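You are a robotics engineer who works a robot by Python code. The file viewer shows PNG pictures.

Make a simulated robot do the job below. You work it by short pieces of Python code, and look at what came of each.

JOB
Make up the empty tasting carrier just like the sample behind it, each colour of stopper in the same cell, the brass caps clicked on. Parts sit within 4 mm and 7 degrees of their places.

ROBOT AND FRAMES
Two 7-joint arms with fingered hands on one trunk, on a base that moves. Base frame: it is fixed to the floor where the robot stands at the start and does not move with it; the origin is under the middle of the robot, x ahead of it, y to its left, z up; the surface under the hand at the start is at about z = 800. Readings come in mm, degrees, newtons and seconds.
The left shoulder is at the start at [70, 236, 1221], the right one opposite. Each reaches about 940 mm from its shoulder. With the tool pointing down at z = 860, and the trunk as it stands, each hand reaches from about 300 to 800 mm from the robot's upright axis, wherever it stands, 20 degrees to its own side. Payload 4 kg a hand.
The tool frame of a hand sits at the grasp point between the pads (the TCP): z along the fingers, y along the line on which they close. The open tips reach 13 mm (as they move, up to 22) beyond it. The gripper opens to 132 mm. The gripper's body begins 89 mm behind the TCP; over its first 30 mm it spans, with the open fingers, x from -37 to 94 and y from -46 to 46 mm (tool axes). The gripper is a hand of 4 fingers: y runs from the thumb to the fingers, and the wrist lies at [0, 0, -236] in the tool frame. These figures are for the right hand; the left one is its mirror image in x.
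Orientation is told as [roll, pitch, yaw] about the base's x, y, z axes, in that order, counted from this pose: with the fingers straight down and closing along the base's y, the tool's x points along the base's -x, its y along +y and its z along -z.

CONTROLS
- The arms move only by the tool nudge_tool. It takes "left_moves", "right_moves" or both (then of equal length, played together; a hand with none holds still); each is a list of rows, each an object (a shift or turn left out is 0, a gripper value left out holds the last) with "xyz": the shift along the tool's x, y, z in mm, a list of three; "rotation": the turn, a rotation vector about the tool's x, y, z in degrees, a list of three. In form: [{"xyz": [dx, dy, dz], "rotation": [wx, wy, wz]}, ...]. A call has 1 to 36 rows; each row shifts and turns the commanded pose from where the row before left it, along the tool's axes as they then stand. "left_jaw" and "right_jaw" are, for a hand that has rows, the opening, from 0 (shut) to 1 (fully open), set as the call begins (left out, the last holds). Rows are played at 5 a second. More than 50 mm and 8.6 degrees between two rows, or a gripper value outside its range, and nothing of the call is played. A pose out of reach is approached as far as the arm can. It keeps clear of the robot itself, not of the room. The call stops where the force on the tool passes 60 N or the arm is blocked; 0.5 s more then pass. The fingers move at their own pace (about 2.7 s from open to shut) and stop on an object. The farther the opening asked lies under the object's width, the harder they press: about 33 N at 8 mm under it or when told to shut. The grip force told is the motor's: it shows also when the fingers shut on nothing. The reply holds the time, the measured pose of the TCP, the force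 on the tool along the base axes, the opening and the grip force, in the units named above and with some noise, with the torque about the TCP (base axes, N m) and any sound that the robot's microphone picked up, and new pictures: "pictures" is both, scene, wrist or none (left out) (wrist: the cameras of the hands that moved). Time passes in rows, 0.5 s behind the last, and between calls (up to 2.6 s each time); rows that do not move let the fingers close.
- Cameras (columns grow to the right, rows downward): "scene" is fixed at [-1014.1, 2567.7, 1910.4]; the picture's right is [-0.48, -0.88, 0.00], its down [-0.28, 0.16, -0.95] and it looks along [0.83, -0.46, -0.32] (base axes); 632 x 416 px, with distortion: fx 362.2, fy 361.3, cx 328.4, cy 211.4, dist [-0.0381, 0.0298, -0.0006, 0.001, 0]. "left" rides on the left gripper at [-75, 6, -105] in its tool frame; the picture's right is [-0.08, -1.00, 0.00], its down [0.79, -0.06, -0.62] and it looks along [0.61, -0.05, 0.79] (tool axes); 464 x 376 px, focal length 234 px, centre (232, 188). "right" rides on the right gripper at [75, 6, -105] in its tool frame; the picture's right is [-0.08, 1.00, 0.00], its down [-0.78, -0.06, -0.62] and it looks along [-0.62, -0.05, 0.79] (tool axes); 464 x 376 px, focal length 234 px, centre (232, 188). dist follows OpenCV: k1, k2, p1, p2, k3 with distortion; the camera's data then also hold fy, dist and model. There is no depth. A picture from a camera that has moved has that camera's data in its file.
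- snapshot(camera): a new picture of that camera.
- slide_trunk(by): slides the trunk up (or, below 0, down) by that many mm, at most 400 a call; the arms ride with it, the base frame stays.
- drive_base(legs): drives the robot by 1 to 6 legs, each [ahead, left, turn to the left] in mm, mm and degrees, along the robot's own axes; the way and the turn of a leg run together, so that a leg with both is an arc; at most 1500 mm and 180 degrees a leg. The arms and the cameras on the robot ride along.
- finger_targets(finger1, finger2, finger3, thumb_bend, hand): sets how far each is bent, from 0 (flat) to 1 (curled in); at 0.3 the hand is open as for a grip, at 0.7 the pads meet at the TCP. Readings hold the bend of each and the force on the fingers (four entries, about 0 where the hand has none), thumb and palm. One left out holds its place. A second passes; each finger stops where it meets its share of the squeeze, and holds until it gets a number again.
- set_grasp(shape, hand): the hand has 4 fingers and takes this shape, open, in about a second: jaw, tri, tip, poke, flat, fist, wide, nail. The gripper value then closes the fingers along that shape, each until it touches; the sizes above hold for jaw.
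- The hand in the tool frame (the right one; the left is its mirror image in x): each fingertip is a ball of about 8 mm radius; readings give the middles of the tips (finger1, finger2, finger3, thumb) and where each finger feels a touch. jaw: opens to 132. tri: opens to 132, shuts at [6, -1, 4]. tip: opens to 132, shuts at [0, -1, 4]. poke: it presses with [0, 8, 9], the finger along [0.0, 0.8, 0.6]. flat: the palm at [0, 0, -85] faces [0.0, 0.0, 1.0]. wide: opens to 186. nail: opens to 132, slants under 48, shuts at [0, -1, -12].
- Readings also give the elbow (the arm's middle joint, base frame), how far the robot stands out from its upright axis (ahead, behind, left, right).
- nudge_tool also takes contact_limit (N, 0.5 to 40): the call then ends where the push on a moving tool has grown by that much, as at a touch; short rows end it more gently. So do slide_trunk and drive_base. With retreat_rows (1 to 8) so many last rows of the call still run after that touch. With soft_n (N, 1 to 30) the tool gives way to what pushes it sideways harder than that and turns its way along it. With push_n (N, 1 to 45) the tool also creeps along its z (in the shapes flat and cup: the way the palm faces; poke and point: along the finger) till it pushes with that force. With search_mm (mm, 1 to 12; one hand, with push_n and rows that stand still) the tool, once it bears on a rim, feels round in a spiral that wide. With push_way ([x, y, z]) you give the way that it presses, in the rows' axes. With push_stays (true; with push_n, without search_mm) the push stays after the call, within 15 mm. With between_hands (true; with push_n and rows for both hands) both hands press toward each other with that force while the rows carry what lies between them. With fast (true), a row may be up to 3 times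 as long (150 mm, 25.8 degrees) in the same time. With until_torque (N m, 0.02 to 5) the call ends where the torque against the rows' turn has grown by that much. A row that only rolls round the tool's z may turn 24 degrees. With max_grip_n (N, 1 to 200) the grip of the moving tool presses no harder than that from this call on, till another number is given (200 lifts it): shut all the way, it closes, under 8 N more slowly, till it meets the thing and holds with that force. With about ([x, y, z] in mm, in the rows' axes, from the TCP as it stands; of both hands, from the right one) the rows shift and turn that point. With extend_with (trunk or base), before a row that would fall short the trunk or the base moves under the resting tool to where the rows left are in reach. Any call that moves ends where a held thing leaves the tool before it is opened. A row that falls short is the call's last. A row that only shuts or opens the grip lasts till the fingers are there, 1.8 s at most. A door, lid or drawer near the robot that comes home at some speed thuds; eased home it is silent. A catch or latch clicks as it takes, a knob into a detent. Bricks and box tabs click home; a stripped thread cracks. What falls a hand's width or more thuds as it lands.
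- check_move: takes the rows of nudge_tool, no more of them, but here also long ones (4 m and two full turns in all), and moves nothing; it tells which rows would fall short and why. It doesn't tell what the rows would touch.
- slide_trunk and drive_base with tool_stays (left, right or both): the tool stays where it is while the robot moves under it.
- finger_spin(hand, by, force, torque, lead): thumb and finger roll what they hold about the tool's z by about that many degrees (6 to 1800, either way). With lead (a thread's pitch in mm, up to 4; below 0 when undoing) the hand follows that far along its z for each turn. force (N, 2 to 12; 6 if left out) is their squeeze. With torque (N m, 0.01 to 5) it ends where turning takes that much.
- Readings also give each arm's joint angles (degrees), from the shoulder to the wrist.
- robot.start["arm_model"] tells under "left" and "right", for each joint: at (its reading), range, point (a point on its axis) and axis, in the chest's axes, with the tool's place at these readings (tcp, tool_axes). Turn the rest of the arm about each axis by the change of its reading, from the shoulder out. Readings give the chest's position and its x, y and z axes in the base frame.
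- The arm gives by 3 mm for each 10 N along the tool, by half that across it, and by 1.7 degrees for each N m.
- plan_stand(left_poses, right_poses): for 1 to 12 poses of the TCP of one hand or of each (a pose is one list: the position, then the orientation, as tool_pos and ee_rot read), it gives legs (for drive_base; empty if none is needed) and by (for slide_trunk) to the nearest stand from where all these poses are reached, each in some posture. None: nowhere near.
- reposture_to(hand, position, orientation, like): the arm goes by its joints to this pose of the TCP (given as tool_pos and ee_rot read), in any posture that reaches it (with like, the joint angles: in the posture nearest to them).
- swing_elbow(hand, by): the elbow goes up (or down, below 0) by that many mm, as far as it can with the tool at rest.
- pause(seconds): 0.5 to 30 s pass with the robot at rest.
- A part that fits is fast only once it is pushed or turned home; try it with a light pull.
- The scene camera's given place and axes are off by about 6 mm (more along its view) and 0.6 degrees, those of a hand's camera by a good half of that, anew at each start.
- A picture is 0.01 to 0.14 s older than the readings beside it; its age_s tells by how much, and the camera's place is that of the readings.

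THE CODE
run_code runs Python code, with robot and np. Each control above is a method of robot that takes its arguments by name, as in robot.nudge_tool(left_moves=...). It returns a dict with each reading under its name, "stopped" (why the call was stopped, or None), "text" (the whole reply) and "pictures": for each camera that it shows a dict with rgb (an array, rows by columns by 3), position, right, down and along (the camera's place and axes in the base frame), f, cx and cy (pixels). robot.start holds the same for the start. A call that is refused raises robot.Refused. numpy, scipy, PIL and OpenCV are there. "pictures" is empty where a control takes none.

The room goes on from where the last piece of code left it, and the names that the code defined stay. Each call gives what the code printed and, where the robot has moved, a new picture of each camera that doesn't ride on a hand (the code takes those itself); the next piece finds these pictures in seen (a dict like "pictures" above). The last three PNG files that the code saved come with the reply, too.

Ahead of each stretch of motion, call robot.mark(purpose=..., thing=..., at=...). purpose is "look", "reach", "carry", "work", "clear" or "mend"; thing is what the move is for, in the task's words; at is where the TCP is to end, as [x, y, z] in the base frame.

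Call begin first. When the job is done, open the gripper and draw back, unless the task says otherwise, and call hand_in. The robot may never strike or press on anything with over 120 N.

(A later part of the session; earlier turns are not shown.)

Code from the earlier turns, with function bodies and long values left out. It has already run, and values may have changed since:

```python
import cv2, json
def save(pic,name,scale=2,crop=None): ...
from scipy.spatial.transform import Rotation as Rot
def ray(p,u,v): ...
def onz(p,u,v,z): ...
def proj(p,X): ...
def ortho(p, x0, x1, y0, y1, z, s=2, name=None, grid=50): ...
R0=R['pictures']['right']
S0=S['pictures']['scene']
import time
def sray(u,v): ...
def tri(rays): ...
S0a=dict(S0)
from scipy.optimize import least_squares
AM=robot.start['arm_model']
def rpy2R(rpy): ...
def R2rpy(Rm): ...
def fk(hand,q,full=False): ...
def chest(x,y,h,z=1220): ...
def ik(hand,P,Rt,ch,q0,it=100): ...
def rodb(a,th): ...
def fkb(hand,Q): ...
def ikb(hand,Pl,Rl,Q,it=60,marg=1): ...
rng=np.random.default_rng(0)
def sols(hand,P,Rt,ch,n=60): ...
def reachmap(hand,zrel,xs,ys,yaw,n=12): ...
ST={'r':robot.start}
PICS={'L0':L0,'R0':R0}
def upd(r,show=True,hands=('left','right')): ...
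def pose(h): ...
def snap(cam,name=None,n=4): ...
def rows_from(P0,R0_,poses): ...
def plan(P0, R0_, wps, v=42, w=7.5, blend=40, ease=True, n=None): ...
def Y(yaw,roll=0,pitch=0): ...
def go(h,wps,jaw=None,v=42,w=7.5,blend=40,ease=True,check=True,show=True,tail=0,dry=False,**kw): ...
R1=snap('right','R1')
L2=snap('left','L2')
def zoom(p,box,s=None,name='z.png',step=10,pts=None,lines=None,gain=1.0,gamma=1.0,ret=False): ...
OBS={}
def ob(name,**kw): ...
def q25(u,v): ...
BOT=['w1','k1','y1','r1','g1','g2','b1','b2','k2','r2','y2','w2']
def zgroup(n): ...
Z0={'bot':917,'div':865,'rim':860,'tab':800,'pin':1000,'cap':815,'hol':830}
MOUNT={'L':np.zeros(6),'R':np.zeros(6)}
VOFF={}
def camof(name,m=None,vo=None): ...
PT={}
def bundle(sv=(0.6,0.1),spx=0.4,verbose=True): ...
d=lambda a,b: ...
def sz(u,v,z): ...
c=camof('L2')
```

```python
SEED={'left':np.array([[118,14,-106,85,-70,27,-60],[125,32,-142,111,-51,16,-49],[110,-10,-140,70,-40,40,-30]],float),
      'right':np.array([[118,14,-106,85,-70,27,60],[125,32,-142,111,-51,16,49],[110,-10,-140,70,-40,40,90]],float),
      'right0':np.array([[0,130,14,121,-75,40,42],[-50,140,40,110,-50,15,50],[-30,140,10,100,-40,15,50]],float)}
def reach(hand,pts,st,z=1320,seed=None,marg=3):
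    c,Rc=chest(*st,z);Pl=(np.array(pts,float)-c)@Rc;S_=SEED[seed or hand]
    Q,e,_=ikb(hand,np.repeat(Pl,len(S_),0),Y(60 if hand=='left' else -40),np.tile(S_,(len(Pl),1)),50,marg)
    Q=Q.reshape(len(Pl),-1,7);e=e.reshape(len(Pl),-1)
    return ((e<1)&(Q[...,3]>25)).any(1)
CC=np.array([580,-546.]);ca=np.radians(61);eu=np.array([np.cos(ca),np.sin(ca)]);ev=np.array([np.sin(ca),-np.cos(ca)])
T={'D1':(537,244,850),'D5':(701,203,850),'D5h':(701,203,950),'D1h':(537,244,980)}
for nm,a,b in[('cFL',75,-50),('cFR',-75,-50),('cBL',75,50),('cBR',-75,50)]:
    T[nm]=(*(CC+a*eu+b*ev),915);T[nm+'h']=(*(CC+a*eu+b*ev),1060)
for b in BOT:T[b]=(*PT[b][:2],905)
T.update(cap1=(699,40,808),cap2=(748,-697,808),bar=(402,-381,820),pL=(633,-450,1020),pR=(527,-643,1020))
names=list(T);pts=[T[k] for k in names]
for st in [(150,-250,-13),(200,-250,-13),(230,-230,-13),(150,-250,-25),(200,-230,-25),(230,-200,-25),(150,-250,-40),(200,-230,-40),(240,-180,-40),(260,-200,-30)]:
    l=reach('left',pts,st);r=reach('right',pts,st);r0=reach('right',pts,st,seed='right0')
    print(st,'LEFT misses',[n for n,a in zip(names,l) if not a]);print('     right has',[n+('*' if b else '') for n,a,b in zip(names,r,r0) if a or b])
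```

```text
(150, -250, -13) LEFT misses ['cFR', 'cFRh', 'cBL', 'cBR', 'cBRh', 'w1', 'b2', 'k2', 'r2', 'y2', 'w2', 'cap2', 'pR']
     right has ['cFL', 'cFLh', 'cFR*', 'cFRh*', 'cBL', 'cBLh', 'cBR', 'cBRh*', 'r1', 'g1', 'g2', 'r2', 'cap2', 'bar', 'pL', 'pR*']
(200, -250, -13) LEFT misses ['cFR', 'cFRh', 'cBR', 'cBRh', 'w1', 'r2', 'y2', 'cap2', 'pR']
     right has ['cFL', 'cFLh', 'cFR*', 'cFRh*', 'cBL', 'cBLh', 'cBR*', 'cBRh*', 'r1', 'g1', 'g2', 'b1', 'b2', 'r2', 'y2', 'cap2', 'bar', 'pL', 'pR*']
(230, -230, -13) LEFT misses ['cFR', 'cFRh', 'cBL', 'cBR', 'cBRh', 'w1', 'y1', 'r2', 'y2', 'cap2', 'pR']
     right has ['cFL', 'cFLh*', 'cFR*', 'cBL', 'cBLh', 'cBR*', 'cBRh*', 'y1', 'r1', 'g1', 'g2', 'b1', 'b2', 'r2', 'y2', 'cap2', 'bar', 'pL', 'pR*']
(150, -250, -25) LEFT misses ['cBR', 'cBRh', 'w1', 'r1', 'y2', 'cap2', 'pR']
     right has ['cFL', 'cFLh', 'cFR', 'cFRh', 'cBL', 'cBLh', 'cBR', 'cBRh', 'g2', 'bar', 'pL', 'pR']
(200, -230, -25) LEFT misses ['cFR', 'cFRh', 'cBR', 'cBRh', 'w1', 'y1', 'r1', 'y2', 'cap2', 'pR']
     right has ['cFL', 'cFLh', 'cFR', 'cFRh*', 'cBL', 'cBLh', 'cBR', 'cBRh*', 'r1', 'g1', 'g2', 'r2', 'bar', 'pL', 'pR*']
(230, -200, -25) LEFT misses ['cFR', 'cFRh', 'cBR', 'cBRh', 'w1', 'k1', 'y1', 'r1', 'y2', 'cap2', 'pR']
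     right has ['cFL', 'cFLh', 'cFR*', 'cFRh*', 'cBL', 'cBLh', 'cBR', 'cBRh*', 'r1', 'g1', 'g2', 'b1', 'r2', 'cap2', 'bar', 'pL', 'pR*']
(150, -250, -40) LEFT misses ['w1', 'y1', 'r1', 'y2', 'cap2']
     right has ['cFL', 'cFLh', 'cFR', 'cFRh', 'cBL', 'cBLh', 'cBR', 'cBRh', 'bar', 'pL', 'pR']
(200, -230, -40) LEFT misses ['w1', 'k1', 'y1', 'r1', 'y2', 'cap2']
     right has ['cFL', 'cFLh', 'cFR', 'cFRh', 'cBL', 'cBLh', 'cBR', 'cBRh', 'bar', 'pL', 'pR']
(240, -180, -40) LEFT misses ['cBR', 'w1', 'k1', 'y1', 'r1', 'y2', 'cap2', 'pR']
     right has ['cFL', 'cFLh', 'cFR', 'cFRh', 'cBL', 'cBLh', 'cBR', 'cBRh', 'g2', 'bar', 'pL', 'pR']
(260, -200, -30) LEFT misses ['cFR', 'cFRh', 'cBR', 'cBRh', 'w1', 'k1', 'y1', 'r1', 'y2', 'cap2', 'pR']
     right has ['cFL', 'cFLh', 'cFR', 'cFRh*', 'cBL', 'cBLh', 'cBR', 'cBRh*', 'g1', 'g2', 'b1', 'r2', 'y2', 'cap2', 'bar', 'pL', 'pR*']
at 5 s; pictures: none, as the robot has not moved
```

```python
t0=time.time()
resA=[]
for h in(-20,-30,-40,-50):
  for x in(40,80,120,160,200):
    for y in(-220,-260,-300,-340):
        if np.hypot(x-312,y+588)<360:continue
        l=reach('left',pts,(x,y,h),1340)
        resA.append(((x,y,h),[n for n,a in zip(names,l) if not a]))
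resA.sort(key=lambda a:len(a[1]))
for a in resA[:32]:print(a)
print(time.time()-t0)
```

```text
((120, -260, -30), ['y2', 'cap2'])
((40, -340, -40), ['y2', 'w2', 'cap2'])
((80, -220, -40), ['y2', 'w2', 'cap2'])
((80, -260, -40), ['y2', 'w2', 'cap2'])
((40, -220, -50), ['y2', 'w2', 'cap2'])
((40, -260, -50), ['y2', 'w2', 'cap2'])
((40, -300, -50), ['y2', 'w2', 'cap2'])
((40, -340, -50), ['y2', 'w2', 'cap2'])
((80, -220, -50), ['r1', 'y2', 'cap2'])
((80, -260, -50), ['r1', 'y2', 'cap2'])
((80, -300, -50), ['r1', 'y2', 'cap2'])
((160, -260, -50), ['y1', 'r1', 'cap2'])
((80, -300, -30), ['b2', 'y2', 'w2', 'cap2'])
((40, -300, -40), ['k2', 'y2', 'w2', 'cap2'])
((80, -300, -40), ['r1', 'y2', 'w2', 'cap2'])
((120, -220, -40), ['w1', 'r1', 'y2', 'cap2'])
((120, -260, -40), ['y1', 'r1', 'y2', 'cap2'])
((120, -260, -50), ['y1', 'r1', 'y2', 'cap2'])
((160, -260, -30), ['w1', 'y1', 'r1', 'y2', 'cap2'])
((160, -220, -40), ['w1', 'y1', 'r1', 'y2', 'cap2'])
((160, -260, -40), ['w1', 'y1', 'r1', 'y2', 'cap2'])
((120, -220, -50), ['w1', 'y1', 'r1', 'y2', 'cap2'])
((160, -220, -50), ['w1', 'y1', 'r1', 'y2', 'cap2'])
((200, -220, -50), ['w1', 'y1', 'r1', 'y2', 'cap2'])
((40, -300, -30), ['b2', 'k2', 'r2', 'y2', 'w2', 'cap2'])
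((40, -340, -30), ['b2', 'k2', 'r2', 'y2', 'w2', 'cap2'])
((160, -220, -30), ['cBR', 'cBRh', 'w1', 'y2', 'cap2', 'pR'])
((40, -260, -40), ['b2', 'k2', 'r2', 'y2', 'w2', 'cap2'])
((200, -220, -40), ['w1', 'k1', 'y1', 'r1', 'y2', 'cap2'])
((80, -260, -30), ['cBR', 'b2', 'k2', 'r2', 'y2', 'w2', 'cap2'])
((40, -220, -40), ['cBR', 'b2', 'k2', 'r2', 'y2', 'w2', 'cap2'])
((40, -340, -20), ['cBR', 'cBRh', 'b2', 'k2', 'r2', 'y2', 'w2', 'cap2'])
6.073729991912842
at 5 s; pictures: none, as the robot has not moved
```

```python
robot.mark(purpose='reach',thing='dividers in the rack',at=[669,132,1133])
r=upd(robot.drive_base(legs=[[188,-225,-35]],tool_stays='left'))
L3=snap('left','L3');R2=snap('right','R2');save(L3,'l.png',2.5);save(R2,'r.png',2.5)
```

```text
t 8.9 stopped None base [76.6, -123.4, -17.4] chest [77.8, -125.9, 1321.3]
left pos [665.4, 133.7, 1134.2] rot [-0.4, 0.3, 77.0] F [1.0, 1.0, 0.6] T [-0.02, -0.02, -0.01] w 131.9 gf 0.0 q [140.0, 59.3, -135.9, 102.4, -84.0, 22.2, -51.2]
right pos [328.1, -622.6, 1223.7] rot [0.1, 0.1, -17.3] F [-0.6, -0.4, -1.0] T [0.02, 0.02, 0.01] w 132.0 gf 0.0 q [-0.9, 130.7, 14.3, 120.8, -75.6, 40.4, 41.8]
  >> cut short: leg 1
at 9 s; pictures: scene, l.png, r.png
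```

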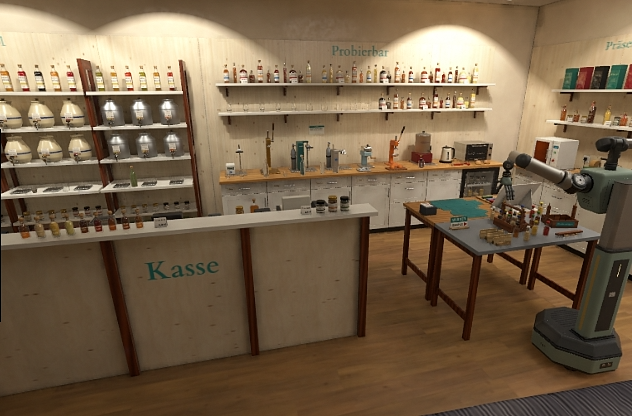

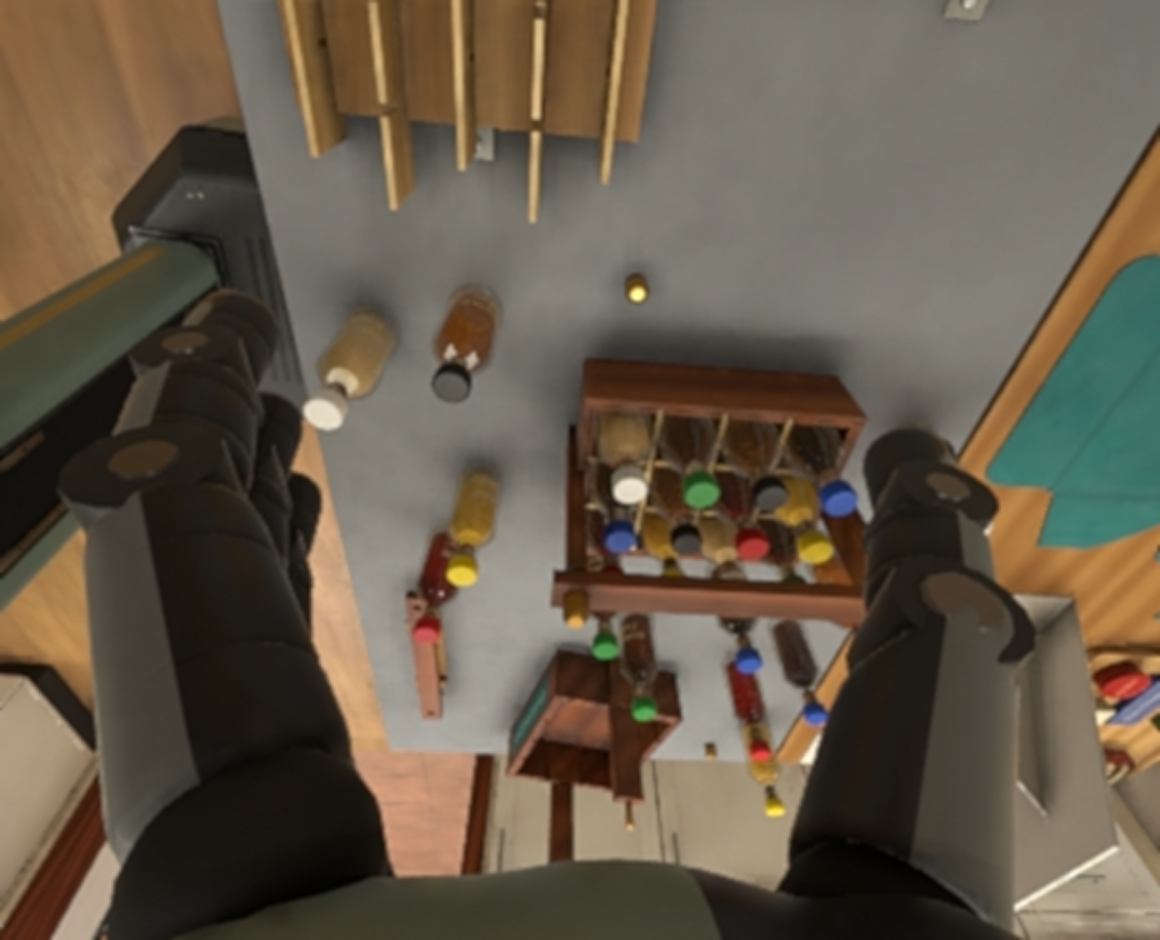

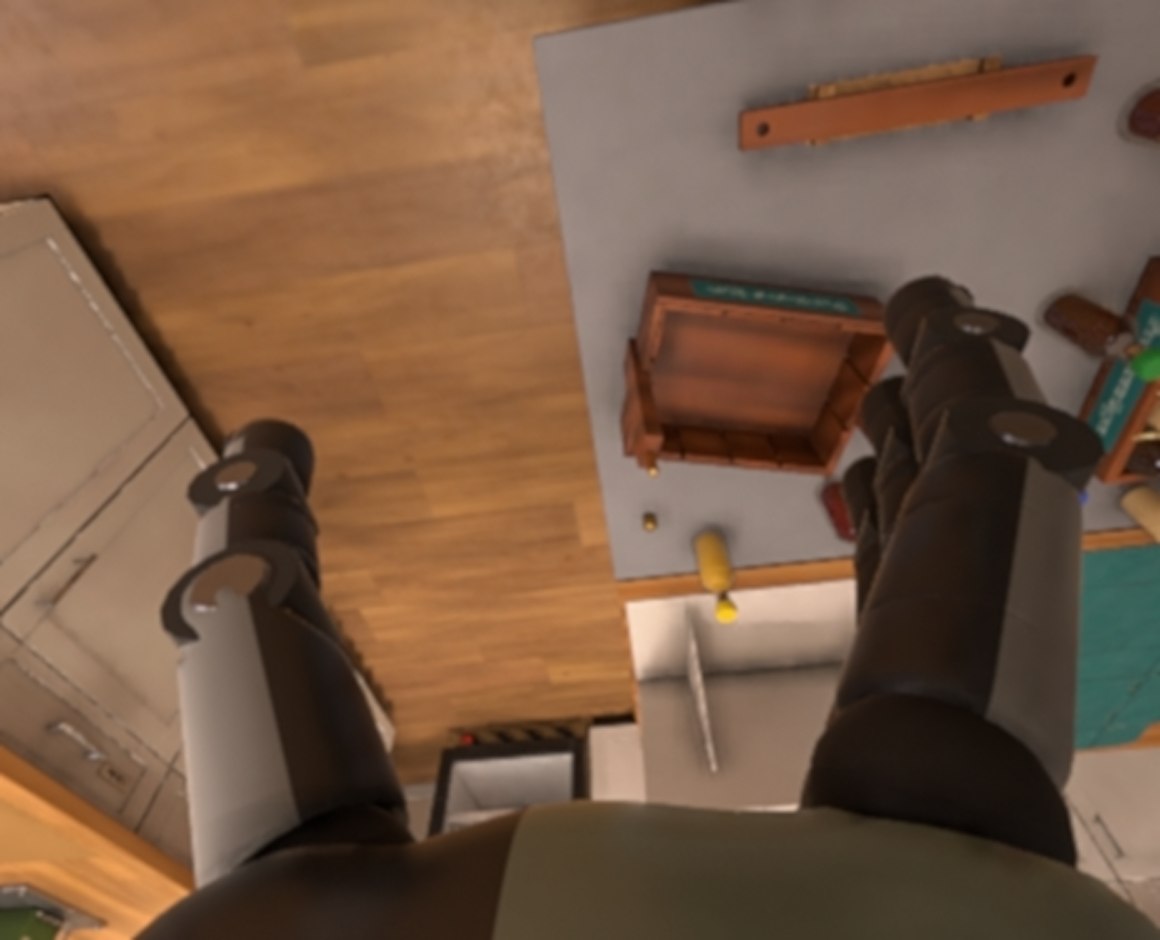

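```python
def margin(hand,Q):
    rg=np.array(AM[hand]['range']);return np.minimum(Q-rg[:,0],rg[:,1]-Q)
def best(hand,P,Rt,ch,n=80):
    c,Rc=ch;rg=np.array(AM[hand]['range'])
    Q=np.c_[rng.uniform(90,168,n),rng.uniform(-20,110,n),rng.uniform(-146,-90,n),rng.uniform(40,130,n),rng.uniform(-80,0,n),rng.uniform(0,50,n),rng.uniform(-60,60,n)]
    Q,e,p=ikb(hand,Rc.T@(np.array(P)-c),Rc.T@Rt,Q,50);Q=Q[e<1]
    if not len(Q):return None
    m=margin(hand,Q)[:,:6].min(1);i=m.argmax();return Q[i].round(0),round(m[i],1)
for st,z in [((110,-270,-35),1340),((110,-270,-35),1400),((120,-260,-28),1340),((110,-290,-25),1380)]:
    print(st,z)
    for nm,P,yaw in [('D1',(537,244,850),76),('D1h',(537,244,950),76),('D5',(701,203,850),76),('D5h',(701,203,950),76),('mid',(520,0,1000),70),('mid2',(520,-250,1060),70),('car',(580,-546,850),61),('carh',(580,-546,1050),61),('cars',(556,-590,850),-29),('cBR',T['cBR'],16),('cFRh',T['cFRh'],16),('w1',T['w1'],70),('r1',T['r1'],70),('r1h',(481,-200,1060),70),('w2',T['w2'],70)]:
        print('  ',nm,best('left',P,Y(yaw),chest(*st,z)))
```

```text
(110, -270, -35) 1340
   D1 (array([  18.,  112., -102.,  101.,   -7.,   10.,  -75.]), np.float64(35.3))
   D1h (array([-14., 126., -89., 110.,  14.,  16., -65.]), np.float64(20.6))
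   D5 (array([ 45.,  99., -94.,  80., -43.,  14., -82.]), np.float64(41.4))
   D5h (array([ 38., 110., -77.,  89., -53.,  16., -83.]), np.float64(30.8))
   mid None
   mid2 None
   car (array([  87.,    7., -121.,   75.,  -59.,    5.,  -14.]), np.float64(24.9))
   carh (array([ 115.,    9., -123.,   91.,  -60.,   24.,   -2.]), np.float64(23.5))
   cars (array([  86.,   -1., -121.,   67.,  -60.,    8., -103.]), np.float64(21.6))
   cBR (array([  90.,   -8., -119.,   52.,  -67.,   17.,  -65.]), np.float64(15.4))
   cFRh (array([ 116.,    0., -118.,   92.,  -61.,   25.,  -38.]), np.float64(23.0))
   w1 (array([ 100.,  132., -124.,  137.,  -77.,  -24.,  -70.]), np.float64(6.9))
   r1 (array([ 63.,  66., -93., 143., -81., -28.,  -1.]), np.float64(1.3))
   r1h None
   w2 (array([  83.,   36., -126.,   23.,  -66.,   34.,  -79.]), np.float64(18.3))
(110, -270, -35) 1400
   D1 (array([  11.,  102., -101.,   93.,   -0.,    8.,  -71.]), np.float64(45.5))
   D1h (array([ 11., 118., -97., 105.,  -5.,  12., -73.]), np.float64(29.3))
   D5 (array([-14.,  92., -47.,  73., -31.,  16., -77.]), np.float64(52.2))
   D5h (array([ 26., 104., -77.,  85., -41.,  17., -79.]), np.float64(42.6))
   mid (array([  96.,  120., -116.,  140.,  -80.,  -17.,  -56.]), np.float64(4.2))
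   mid2 None
   car (array([  79.,    4., -121.,   66.,  -57.,    2.,  -19.]), np.float64(26.3))
   carh (array([ 107.,    9., -123.,   89.,  -60.,   17.,   -4.]), np.float64(23.9))
   cars (array([  71.,   -2., -107.,   53.,  -66.,   -5., -118.]), np.float64(18.1))
   cBR (array([  80.,  -11., -114.,   40.,  -68.,   10.,  -75.]), np.float64(12.5))
   cFRh (array([ 108.,   -1., -120.,   89.,  -60.,   18.,  -39.]), np.float64(22.3))
   w1 (array([  84.,  118., -133.,  130.,  -48.,  -26.,  -74.]), np.float64(14.0))
   r1 (array([ 54.,  65., -95., 134., -71., -36., -12.]), np.float64(10.3))
   r1h None
   w2 (array([  74.,   31., -140.,   14.,  -50.,   48.,  -66.]), np.float64(6.8))
(120, -260, -28) 1340
   D1 (array([  38.,  111., -101.,  104.,  -28.,    4.,  -82.]), np.float64(36.3))
   D1h (array([ 51., 124., -93., 112., -49.,   6., -86.]), np.float64(22.7))
   D5 (array([ 10.,  93., -50.,  81., -50.,   8., -83.]), np.float64(33.7))
   D5h (array([-22., 121., -42.,  95., -22.,  24., -61.]), np.float64(25.5))
   mid None
   mid2 (array([ 107.,   48., -102.,  141.,  -81.,    8.,   11.]), np.float64(2.5))
   car (array([  83.,   -4., -116.,   63.,  -64.,    5.,  -21.]), np.float64(18.6))
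   carh (array([ 112.,   -2., -120.,   82.,  -62.,   27.,   -7.]), np.float64(20.8))
   cars (array([  82.,  -14., -118.,   52.,  -64.,    9., -111.]), np.float64(9.1))
   cBR None
   cFRh (array([ 110.,  -10., -111.,   80.,  -69.,   24.,  -46.]), np.float64(13.2))
   w1 (array([ 107.,  118., -132.,  139.,  -78.,  -25.,  -61.]), np.float64(5.4))
   r1 (array([  76.,   53., -105.,  139.,  -79.,  -25.,    3.]), np.float64(5.0))
   r1h None
   w2 (array([  82.,   23., -143.,   18.,  -57.,   48.,  -68.]), np.float64(4.0))
(110, -290, -25) 1380
   D1 (array([ 23., 102., -90.,  94., -24.,   7., -82.]), np.float64(45.5))
   D1h (array([ 52., 115., -96., 103., -47.,   6., -90.]), np.float64(31.6))
   D5 (array([  67.,   82., -111.,   68.,  -48.,   12.,  -88.]), np.float64(36.0))
   D5h (array([-20., 101., -20.,  81., -52.,  16., -83.]), np.float64(32.4))
   mid (array([  85.,  103., -102.,  138.,  -78.,  -12.,  -52.]), np.float64(6.0))
   mid2 (array([ 104.,   49., -108.,  139.,  -78.,    1.,    3.]), np.float64(5.2))
   car (array([  75.,   -4., -111.,   57.,  -65.,   -2.,  -30.]), np.float64(18.7))
   carh (array([ 107.,   -2., -120.,   82.,  -62.,   22.,  -10.]), np.float64(21.4))
   cars (array([ 34., -16., -24.,  52., -56., -88., 171.]), np.float64(6.8))
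   cBR None
   cFRh (array([ 106.,   -9., -112.,   82.,  -68.,   19.,  -47.]), np.float64(14.2))
   w1 (array([  96.,  108., -133.,  130.,  -61.,  -24.,  -69.]), np.float64(14.3))
   r1 (array([  71.,   56., -107.,  132.,  -72.,  -30.,  -11.]), np.float64(11.5))
   r1h None
   w2 None
at 9 s; pictures: none, as the robot has not moved
```

```python
def famA(hand,Pl,Rl,n=10):
    # best joint margin over elbow swivels, posture family of the left arm
    m=len(Pl);Q=np.c_[rng.uniform(70,140,n*m),rng.uniform(-10,70,n*m),rng.uniform(-146,-90,n*m),rng.uniform(40,120,n*m),rng.uniform(-80,-20,n*m),rng.uniform(0,40,n*m),rng.uniform(-60,0,n*m)]
    Q,e,p=ikb(hand,np.repeat(Pl,n,0),np.repeat(Rl,n,0),Q,30)
    mg=np.minimum(margin(hand,Q)[:,:6].min(1),np.minimum(85-Q[:,1],Q[:,3]-20));mg[e>1]=-99;mg[Q[:,2]>-60]=-99
    mg=mg.reshape(m,n);i=mg.argmax(1);return mg.max(1),Q.reshape(m,n,7)[np.arange(m),i]
KEY=[('D1',(537,244,850),76),('D1h',(537,244,950),76),('D5',(701,203,850),76),('D5h',(701,203,950),76),('mid',(570,50,1000),70),('mid2',(540,-200,1020),70),('car',(602,-558,850),61),('carh',(602,-558,1060),61),('cars',(556,-590,850),-29),('carsh',(556,-590,1000),-29)]
def evalst(st,z,K):
    c,Rc=chest(*st,z);Pl=(np.array([k[1] for k in K],float)-c)@Rc;Rl=np.array([Rc.T@(Y(k[2]) if np.isscalar(k[2]) else k[2]) for k in K])
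    return famA('left',Pl,Rl)
t0=time.time();out=[]
for h in(-20,-25,-30):
  for sx in(200,230,260):
    for sy in(-100,-130,-160):
      for z in(1320,1360,1400):
        b=np.array([sx,sy])-Rot.from_euler('z',h,degrees=True).as_matrix()[:2,:2]@[70,236]
        mg,Q=evalst((*b,h),z,KEY);out.append((mg.min(),(sx,sy),b.round(),h,z,mg.round()))
out.sort(key=lambda a:-a[0])
for a in out[:15]:print(a)
print(time.time()-t0)
```

```text
(np.float64(-14.329766507864306), (200, -160), array([  54., -358.]), -20, 1400, array([ -1., -14.,   5.,  19.,  -9.,  14.,  16.,  22.,   9.,  16.]))
(np.float64(-14.876022196071531), (200, -130), array([  54., -328.]), -20, 1400, array([ -2., -15.,  12.,  16.,  -6.,  18.,   6.,  17.,   2.,  11.]))
(np.float64(-17.052471335540403), (200, -160), array([  54., -358.]), -20, 1360, array([ -8., -17.,  12.,  16., -10.,  14.,  19.,  22.,  13.,  18.]))
(np.float64(-18.14959050664315), (200, -160), array([  37., -344.]), -25, 1400, array([ -6., -18.,   8.,  13., -14.,  16.,  20.,  22.,  16.,  22.]))
(np.float64(-18.224096709023172), (200, -130), array([  54., -328.]), -20, 1360, array([ -9., -18.,  21.,  14.,  -8.,  17.,  11.,  17.,   7.,  13.]))
(np.float64(-19.30636387134855), (230, -130), array([  84., -328.]), -20, 1400, array([ -7., -19.,  19.,  10., -11.,  15.,  11.,  18.,   5.,  13.]))
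(np.float64(-19.339355541691916), (200, -130), array([  37., -314.]), -25, 1400, array([ -7., -19.,  12.,  11., -11.,  18.,  11.,  18.,   7.,  16.]))
(np.float64(-20.59634779611497), (230, -160), array([  84., -358.]), -20, 1400, array([ -7., -21.,  14.,  11., -13.,  14.,  19.,  23.,  10.,  17.]))
(np.float64(-21.57859310572735), (200, -160), array([  37., -344.]), -25, 1360, array([-12., -22.,  14.,  11., -15.,  13.,  22.,  21.,  18.,  22.]))
(np.float64(-21.920073887122427), (200, -160), array([  21., -329.]), -30, 1400, array([ -9., -22.,   6.,   9., -18.,  11.,  24.,  20.,  12.,  22.]))
(np.float64(-22.127051207978397), (230, -160), array([  67., -344.]), -25, 1400, array([ -9., -22.,  17.,   6., -18.,  14.,  23.,  23.,  13.,  21.]))
(np.float64(-22.422768089562908), (230, -100), array([  84., -298.]), -20, 1360, array([-15., -22.,  13.,   7.,  -9.,  14.,   6.,  14.,   1.,   7.]))
(np.float64(-22.54902652871307), (230, -130), array([  84., -328.]), -20, 1360, array([-12., -23.,  15.,   7., -12.,  12.,  15.,  19.,   6.,  13.]))
(np.float64(-22.56332261608516), (230, -160), array([  84., -358.]), -20, 1360, array([-12., -23.,  16.,   8., -15.,  11.,  21.,  23.,  10.,  16.]))
(np.float64(-22.679907830686886), (200, -100), array([  37., -284.]), -25, 1360, array([-13., -23.,  16.,   8., -10.,  12.,   6.,  16.,   2.,  11.]))
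6.136026859283447
at 9 s; pictures: none, as the robot has not moved
```

```python
S1=snap('scene',n=6)
def sproj(X):
    X=np.atleast_2d(np.array(X,float))-S0['position'];c=np.c_[X@S0['right'],X@S0['down'],X@S0['along']]
    K=np.array([[S0['f'],0,S0['cx']],[0,S0['fy'],S0['cy']],[0,0,1]])
    return cv2.projectPoints(c,np.zeros(3),np.zeros(3),K,np.array(S0['dist'],float))[0][:,0]
legs=[sproj([[x,y,0],[x,y,797]]) for x,y in[(552,443),(312,-588),(1034,324),(800,-700)]]
tab=sproj([[521,505,797],[260,-630,797],[845,-768,797],[1105,367,797],[521,505,797]])
zoom(S0a,(430,200,632,400),5.5,'a.png',lines=legs+[tab],gamma=0.7)
zoom(S1,(430,200,632,400),5.5,'b.png',gamma=0.7)
c=camof('L2')
for z in(200,250,300):
    print(z,[onz(c,*q25(U,V),z).round() for U,V in[(50,68),(190,40),(30,190),(165,83),(300,370)]])
c=camof('L1')
for z in(200,250,300):
    print(z,[onz(c,*q25(U,V),z).round() for U,V in[(462,340),(490,310),(468,430),(716,380),(700,450)]])
```

```text
200 [array([-85., 258., 200.]), array([133., 258., 200.]), array([-232.,  114.,  200.]), array([ 69., 216., 200.]), array([  56., -262.,  200.])]
250 [array([-48., 255., 250.]), array([160., 256., 250.]), array([-188.,  119.,  250.]), array([ 98., 216., 250.]), array([  86., -240.,  250.])]
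300 [array([-11., 253., 300.]), array([186., 253., 300.]), array([-144.,  124.,  300.]), array([128., 216., 300.]), array([ 116., -217.,  300.])]
200 [array([115., 252., 200.]), array([180., 197., 200.]), array([-98., 249., 200.]), array([  65., -262.,  200.]), array([-113., -267.,  200.])]
250 [array([139., 244., 250.]), array([202., 191., 250.]), array([-63., 240., 250.]), array([  92., -247.,  250.]), array([ -78., -251.,  250.])]
300 [array([164., 235., 300.]), array([224., 185., 300.]), array([-28., 232., 300.]), array([ 119., -231.,  300.]), array([ -42., -235.,  300.])]
at 9 s; pictures: a.png, b.png
```

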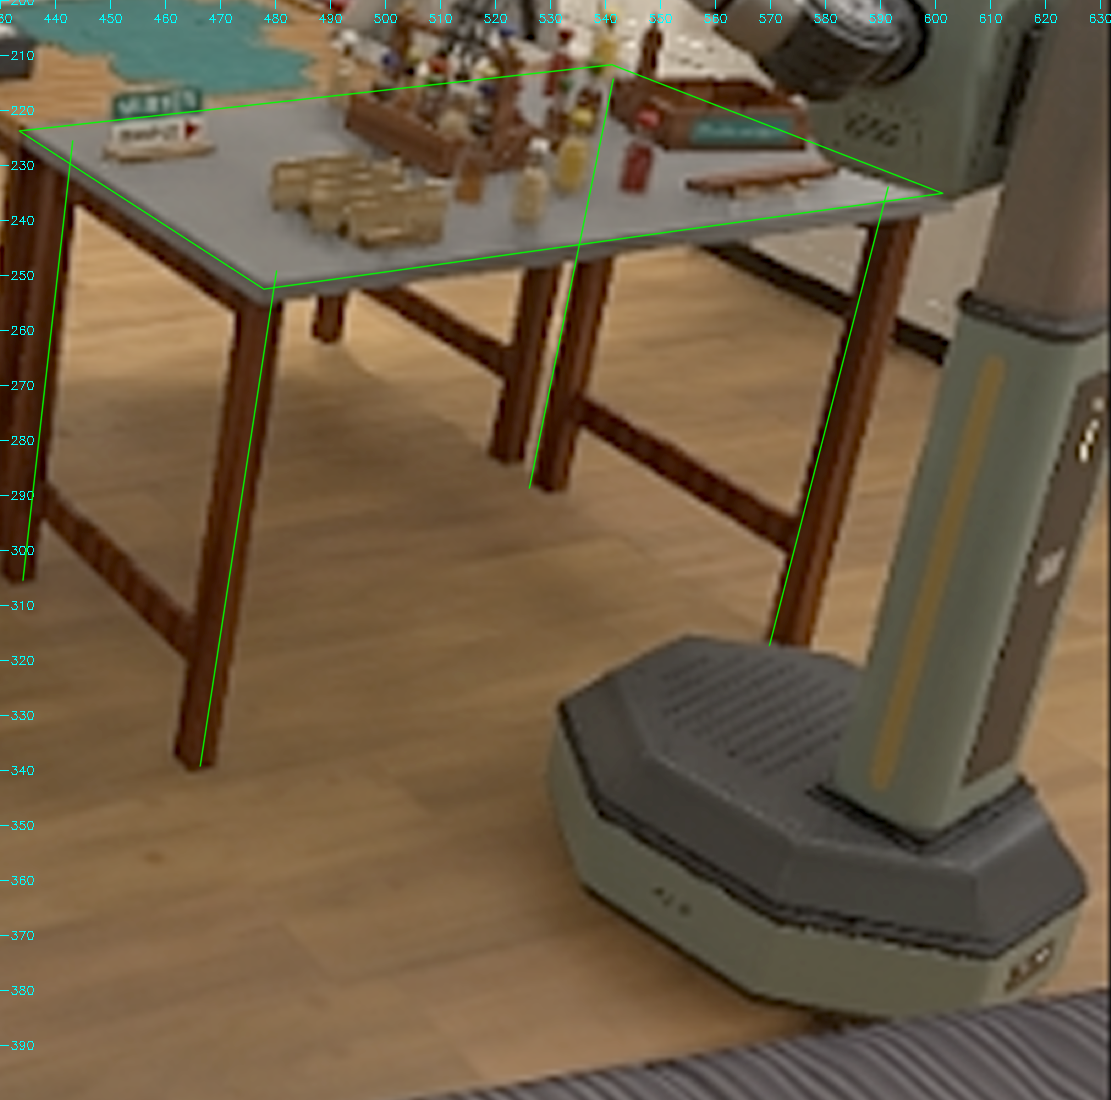

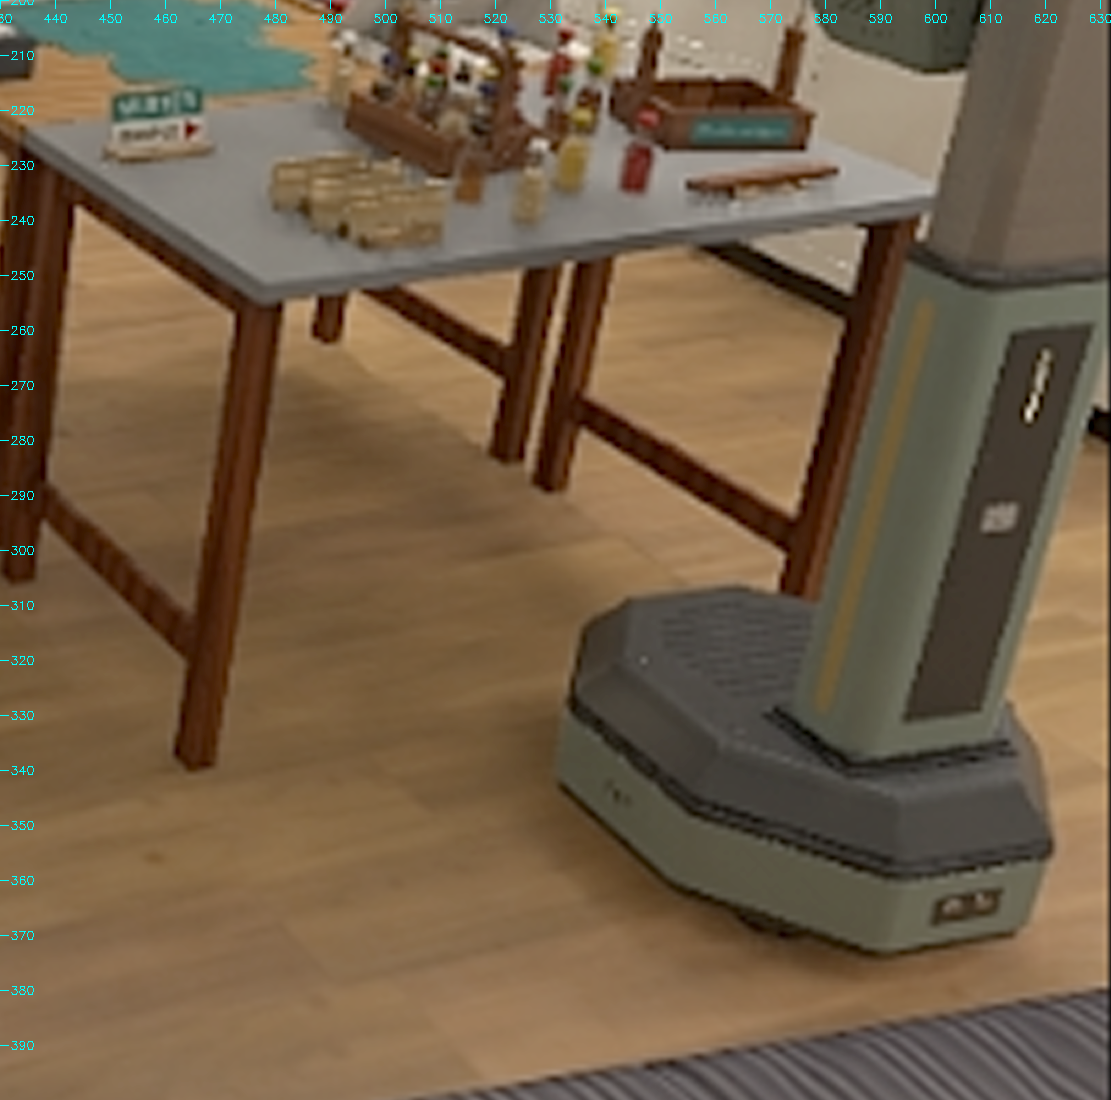

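```python
def famA(hand,Pl,Rl,n=24):
    m=len(Pl);Q=np.c_[rng.uniform(50,130,n*m),rng.uniform(-10,100,n*m),rng.uniform(-146,-90,n*m),rng.uniform(40,120,n*m),rng.uniform(-80,-20,n*m),rng.uniform(0,40,n*m),rng.uniform(-60,0,n*m)]
    Q,e,p=ikb(hand,np.repeat(Pl,n,0),np.repeat(Rl,n,0),Q,30)
    mg=np.minimum(margin(hand,Q)[:,:6].min(1),Q[:,3]-20);mg[e>1]=-99;mg[(Q[:,2]>-60)|(Q[:,0]<45)]=-99
    mg=mg.reshape(m,n);i=mg.argmax(1);return mg.max(1),Q.reshape(m,n,7)[np.arange(m),i]
K2=KEY+[('w1',T['w1'],70),('w1h',(500,34,1050),70),('r1',T['r1'],70),('r1h',(500,-200,1060),70),('y1',T['y1'],70),('cBR',T['cBR'],16),('cBRh',T['cBRh'],16),('cFRh',T['cFRh'],16)]
print([k[0] for k in K2])
for st in[(50,-325,-24),(55,-325,-28),(60,-315,-30)]:
  for z in(1320,1350,1380,1410):
    mg,Q=evalst(st,z,K2);print(st,z,mg.round())
mg,Q=evalst((55,-325,-27),1370,K2)
for k,q in zip(K2,Q):print(k[0],q.round())
```

```text
['D1', 'D1h', 'D5', 'D5h', 'mid', 'mid2', 'car', 'carh', 'cars', 'carsh', 'w1', 'w1h', 'r1', 'r1h', 'y1', 'cBR', 'cBRh', 'cFRh']
(50, -325, -24) 1320 [ 32.  19.  26.  11.   2.  12.  20.  21.  14.  17.  19. -99.  11.   5.  17.   4.   7.  19.]
(50, -325, -24) 1350 [41. 19. 25. 16.  4. 14. 19. 20. 15. 18. 20.  5. 15.  6. 21.  3.  7. 19.]
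(50, -325, -24) 1380 [32. 32. 21. 21.  8. 16. 17. 22. 13. 18. 25.  4. 19.  7. 24.  1.  7. 19.]
(50, -325, -24) 1410 [ 37.  32.  16.  24.  14.  18.  13.  22.   9.  18.  29.  12.  22.   9.  27. -99.   6.  19.]
(55, -325, -28) 1320 [40. 21. 27.  7.  5.  9. 24. 20. 21. 23. 17.  5.  8.  1. 14. 14. 15. 24.]
(55, -325, -28) 1350 [34. 32. 29. 13.  8. 11. 24. 18. 21. 23. 21.  8. 12.  2. 19. 13. 15. 23.]
(55, -325, -28) 1380 [25. 33. 25. 18. 12. 13. 24. 19. 19. 23. 24. 13. 16.  3. 22. 10. 15. 24.]
(55, -325, -28) 1410 [30. 39. 21. 25. 17. 16. 22. 23. 19. 23. 27. 15. 20.  5. 26.  8. 15. 23.]
(60, -315, -30) 1320 [ 37.  27.  27.   6.  10.   8.  24.  21.  22.  23.  16.   5.   7. -99.  14.  16.  16.  25.]
(60, -315, -30) 1350 [ 34.  30.  32.  12.  11.   9.  24.  21.  23.  22.  19.   5.  10. -99.  17.  15.  17.  25.]
(60, -315, -30) 1380 [29. 32. 27. 18. 12. 11. 26. 21. 20. 24. 22.  8. 14.  1. 21. 13. 17. 24.]
(60, -315, -30) 1410 [23. 36. 26. 25. 17. 14. 24. 21. 20. 24. 25. 13. 18.  3. 25. 10. 17. 24.]
D1 [  54.  100. -110.   80.  -35.   14.  -91.]
D1h [ 53. 111. -94.  89. -52.  13. -95.]
D5 [  69.   74. -118.   46.  -48.   26.  -93.]
D5h [ 100.   83. -129.   56.  -66.   17. -101.]
mid [ 72. 104. -87. 113. -75.  -2. -74.]
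mid2 [ 118.   66. -133.  131.  -71.   -2.  -23.]
car [  81.   -0. -121.   54.  -59.   10.  -33.]
carh [ 109.    5. -123.   76.  -63.   26.  -20.]
cars [  77.   -3. -112.   53.  -65.    2. -123.]
carsh [ 102.   -1. -123.   75.  -60.   21. -104.]
w1 [  88.  109. -121.  121.  -61.  -16.  -75.]
w1h [ 48. 118. -67. 131. -67.   4. -65.]
r1 [  77.   67. -110.  129.  -67.  -23.  -25.]
r1h [ 116.   70. -119.  141.  -81.    2.  -15.]
y1 [  88.   78. -121.  122.  -62.  -17.  -43.]
cBR [  85.  -14. -124.   38.  -64.   22.  -78.]
cBRh [ 103.   -9. -121.   54.  -70.   30.  -71.]
cFRh [ 112.   -1. -120.   88.  -60.   23.  -48.]
at 9 s; pictures: none, as the robot has not moved
```

```python
def leg_to(x,y,h):
    x0,y0,h0=ST['r']['robot x, y, heading'];th=np.radians(h-h0)
    d=Rot.from_euler('z',-h0-(h-h0)/2,degrees=True).as_matrix()[:2,:2]@[x-x0,y-y0]
    if abs(th)>1e-3:d*=(th/2)/np.sin(th/2)
    return [float(d[0]),float(d[1]),float(h-h0)]
robot.mark(purpose='reach',thing='long divider',at=[662,222,975])
upd(robot.slide_trunk(by=70,tool_stays='left'),hands=('left',))
go('left',[((662,222,975),Y(76.3))],jaw=0.5)
print(leg_to(55,-325,-28))
L4=snap('left','L4');save(L4,'l.png',2.5)
```

```text
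t 10.6 stopped None base [76.6, -123.3, -17.4] chest [78.3, -125.5, 1388.4]
left pos [665.6, 133.6, 1133.7] rot [-0.4, 0.3, 77.0] F [-0.5, -0.5, -0.3] T [0.01, -0.02, -0.01] w 131.9 gf 0.1 q [133.1, 61.1, -137.9, 104.4, -76.3, 16.4, -48.7]
t 12.9 stopped None base [76.5, -123.3, -17.4] chest [79.2, -124.7, 1390.8]
left pos [663.2, 220.8, 976.1] rot [0.0, -0.2, 76.5] F [0.4, 0.3, 0.0] T [-0.03, 0.0, -0.05] w 65.1 gf 0.0 q [103.8, 71.8, -126.7, 93.9, -66.2, 2.5, -65.0]
  >> left joints allow a turn about the tool's z of: [110.0, -240.0]
[58.085481085094806, -194.65038808328407, -10.600000000000001]
at 13 s; pictures: scene, l.png
```

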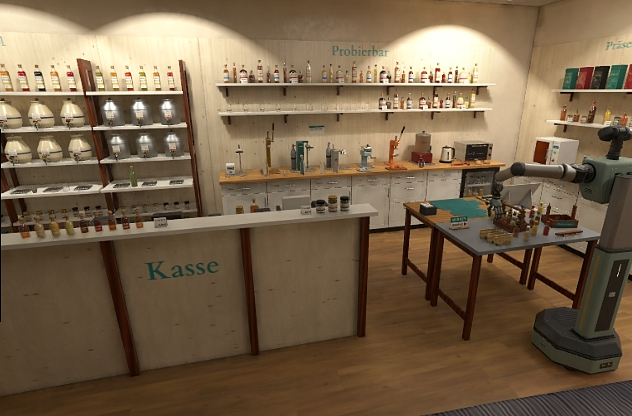

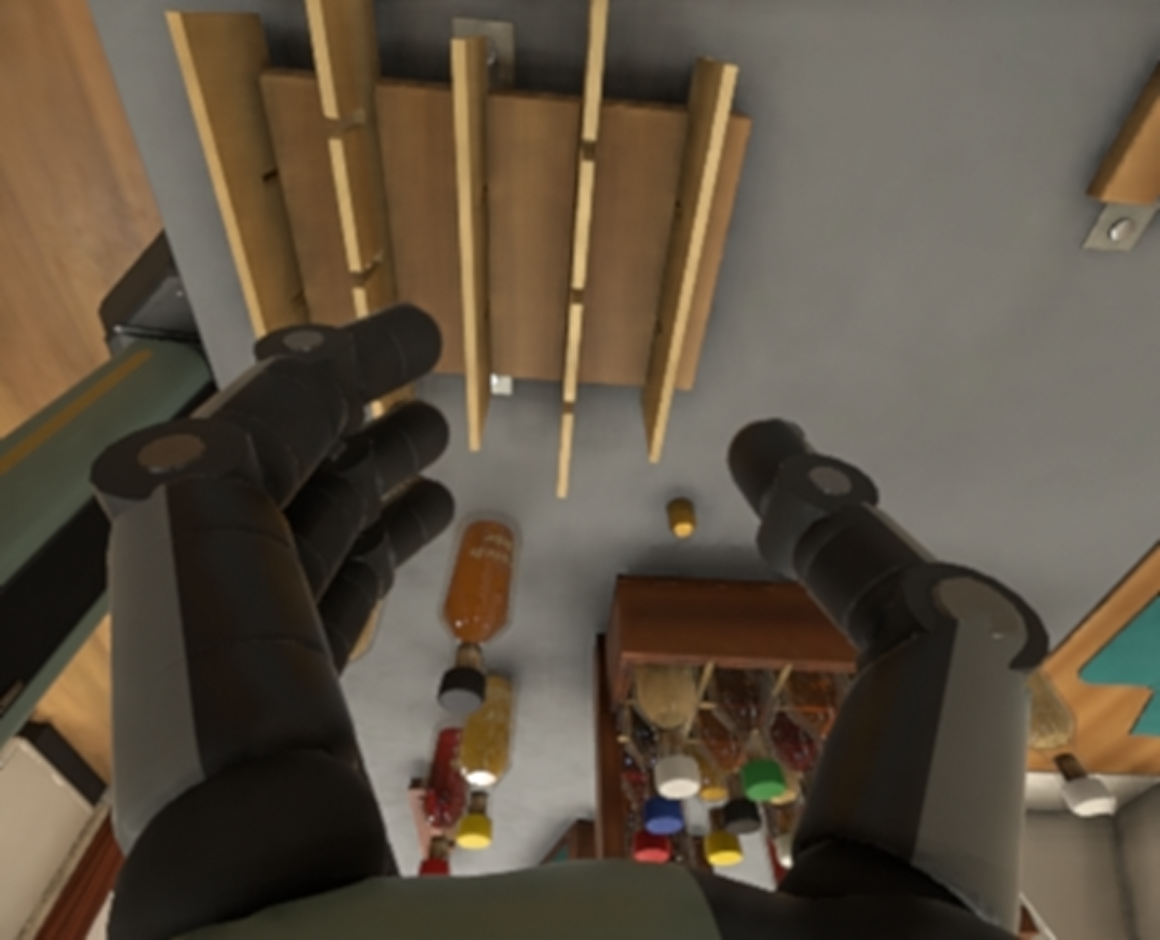

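```python
r=upd(robot.drive_base(legs=[leg_to(55,-325,-28)],tool_stays='left'))
print(r['left_fingertips'],r['left_bend'],r['stands out'])
L5=snap('left','L5');R3=snap('right','R3');zoom(L4,(55,0,315,230),4.6,'a.png');zoom(L5,(55,0,315,230),4.6,'b.png');save(R3,'r.png',2.5)
```

```text
t 17.5 stopped None base [53.5, -328.1, -27.9] chest [56.9, -328.0, 1389.4]
left pos [665.1, 218.3, 974.6] rot [0.3, 0.0, 76.3] F [0.2, -0.3, -0.2] T [-0.02, 0.0, -0.01] w 65.2 gf 0.2 q [100.4, 92.8, -121.8, 61.2, -71.0, 9.6, -105.7]
right pos [210.1, -864.5, 1293.5] rot [0.0, 0.1, -27.9] F [-1.2, 0.9, 0.6] T [-0.01, 0.0, 0.0] w 132.0 gf 0.0 q [-1.1, 130.9, 14.3, 120.6, -75.6, 40.6, 41.8]
[[-22.9, 41.4, 5.9], [-0.4, 41.4, 5.0], [23.4, 41.0, 4.8], [0.1, -42.4, 3.8]] [0.5, 0.5, 0.5, 0.5] [445.0, 288.0, 866.0, 577.0]
at 18 s; pictures: scene, a.png, b.png, r.png
```

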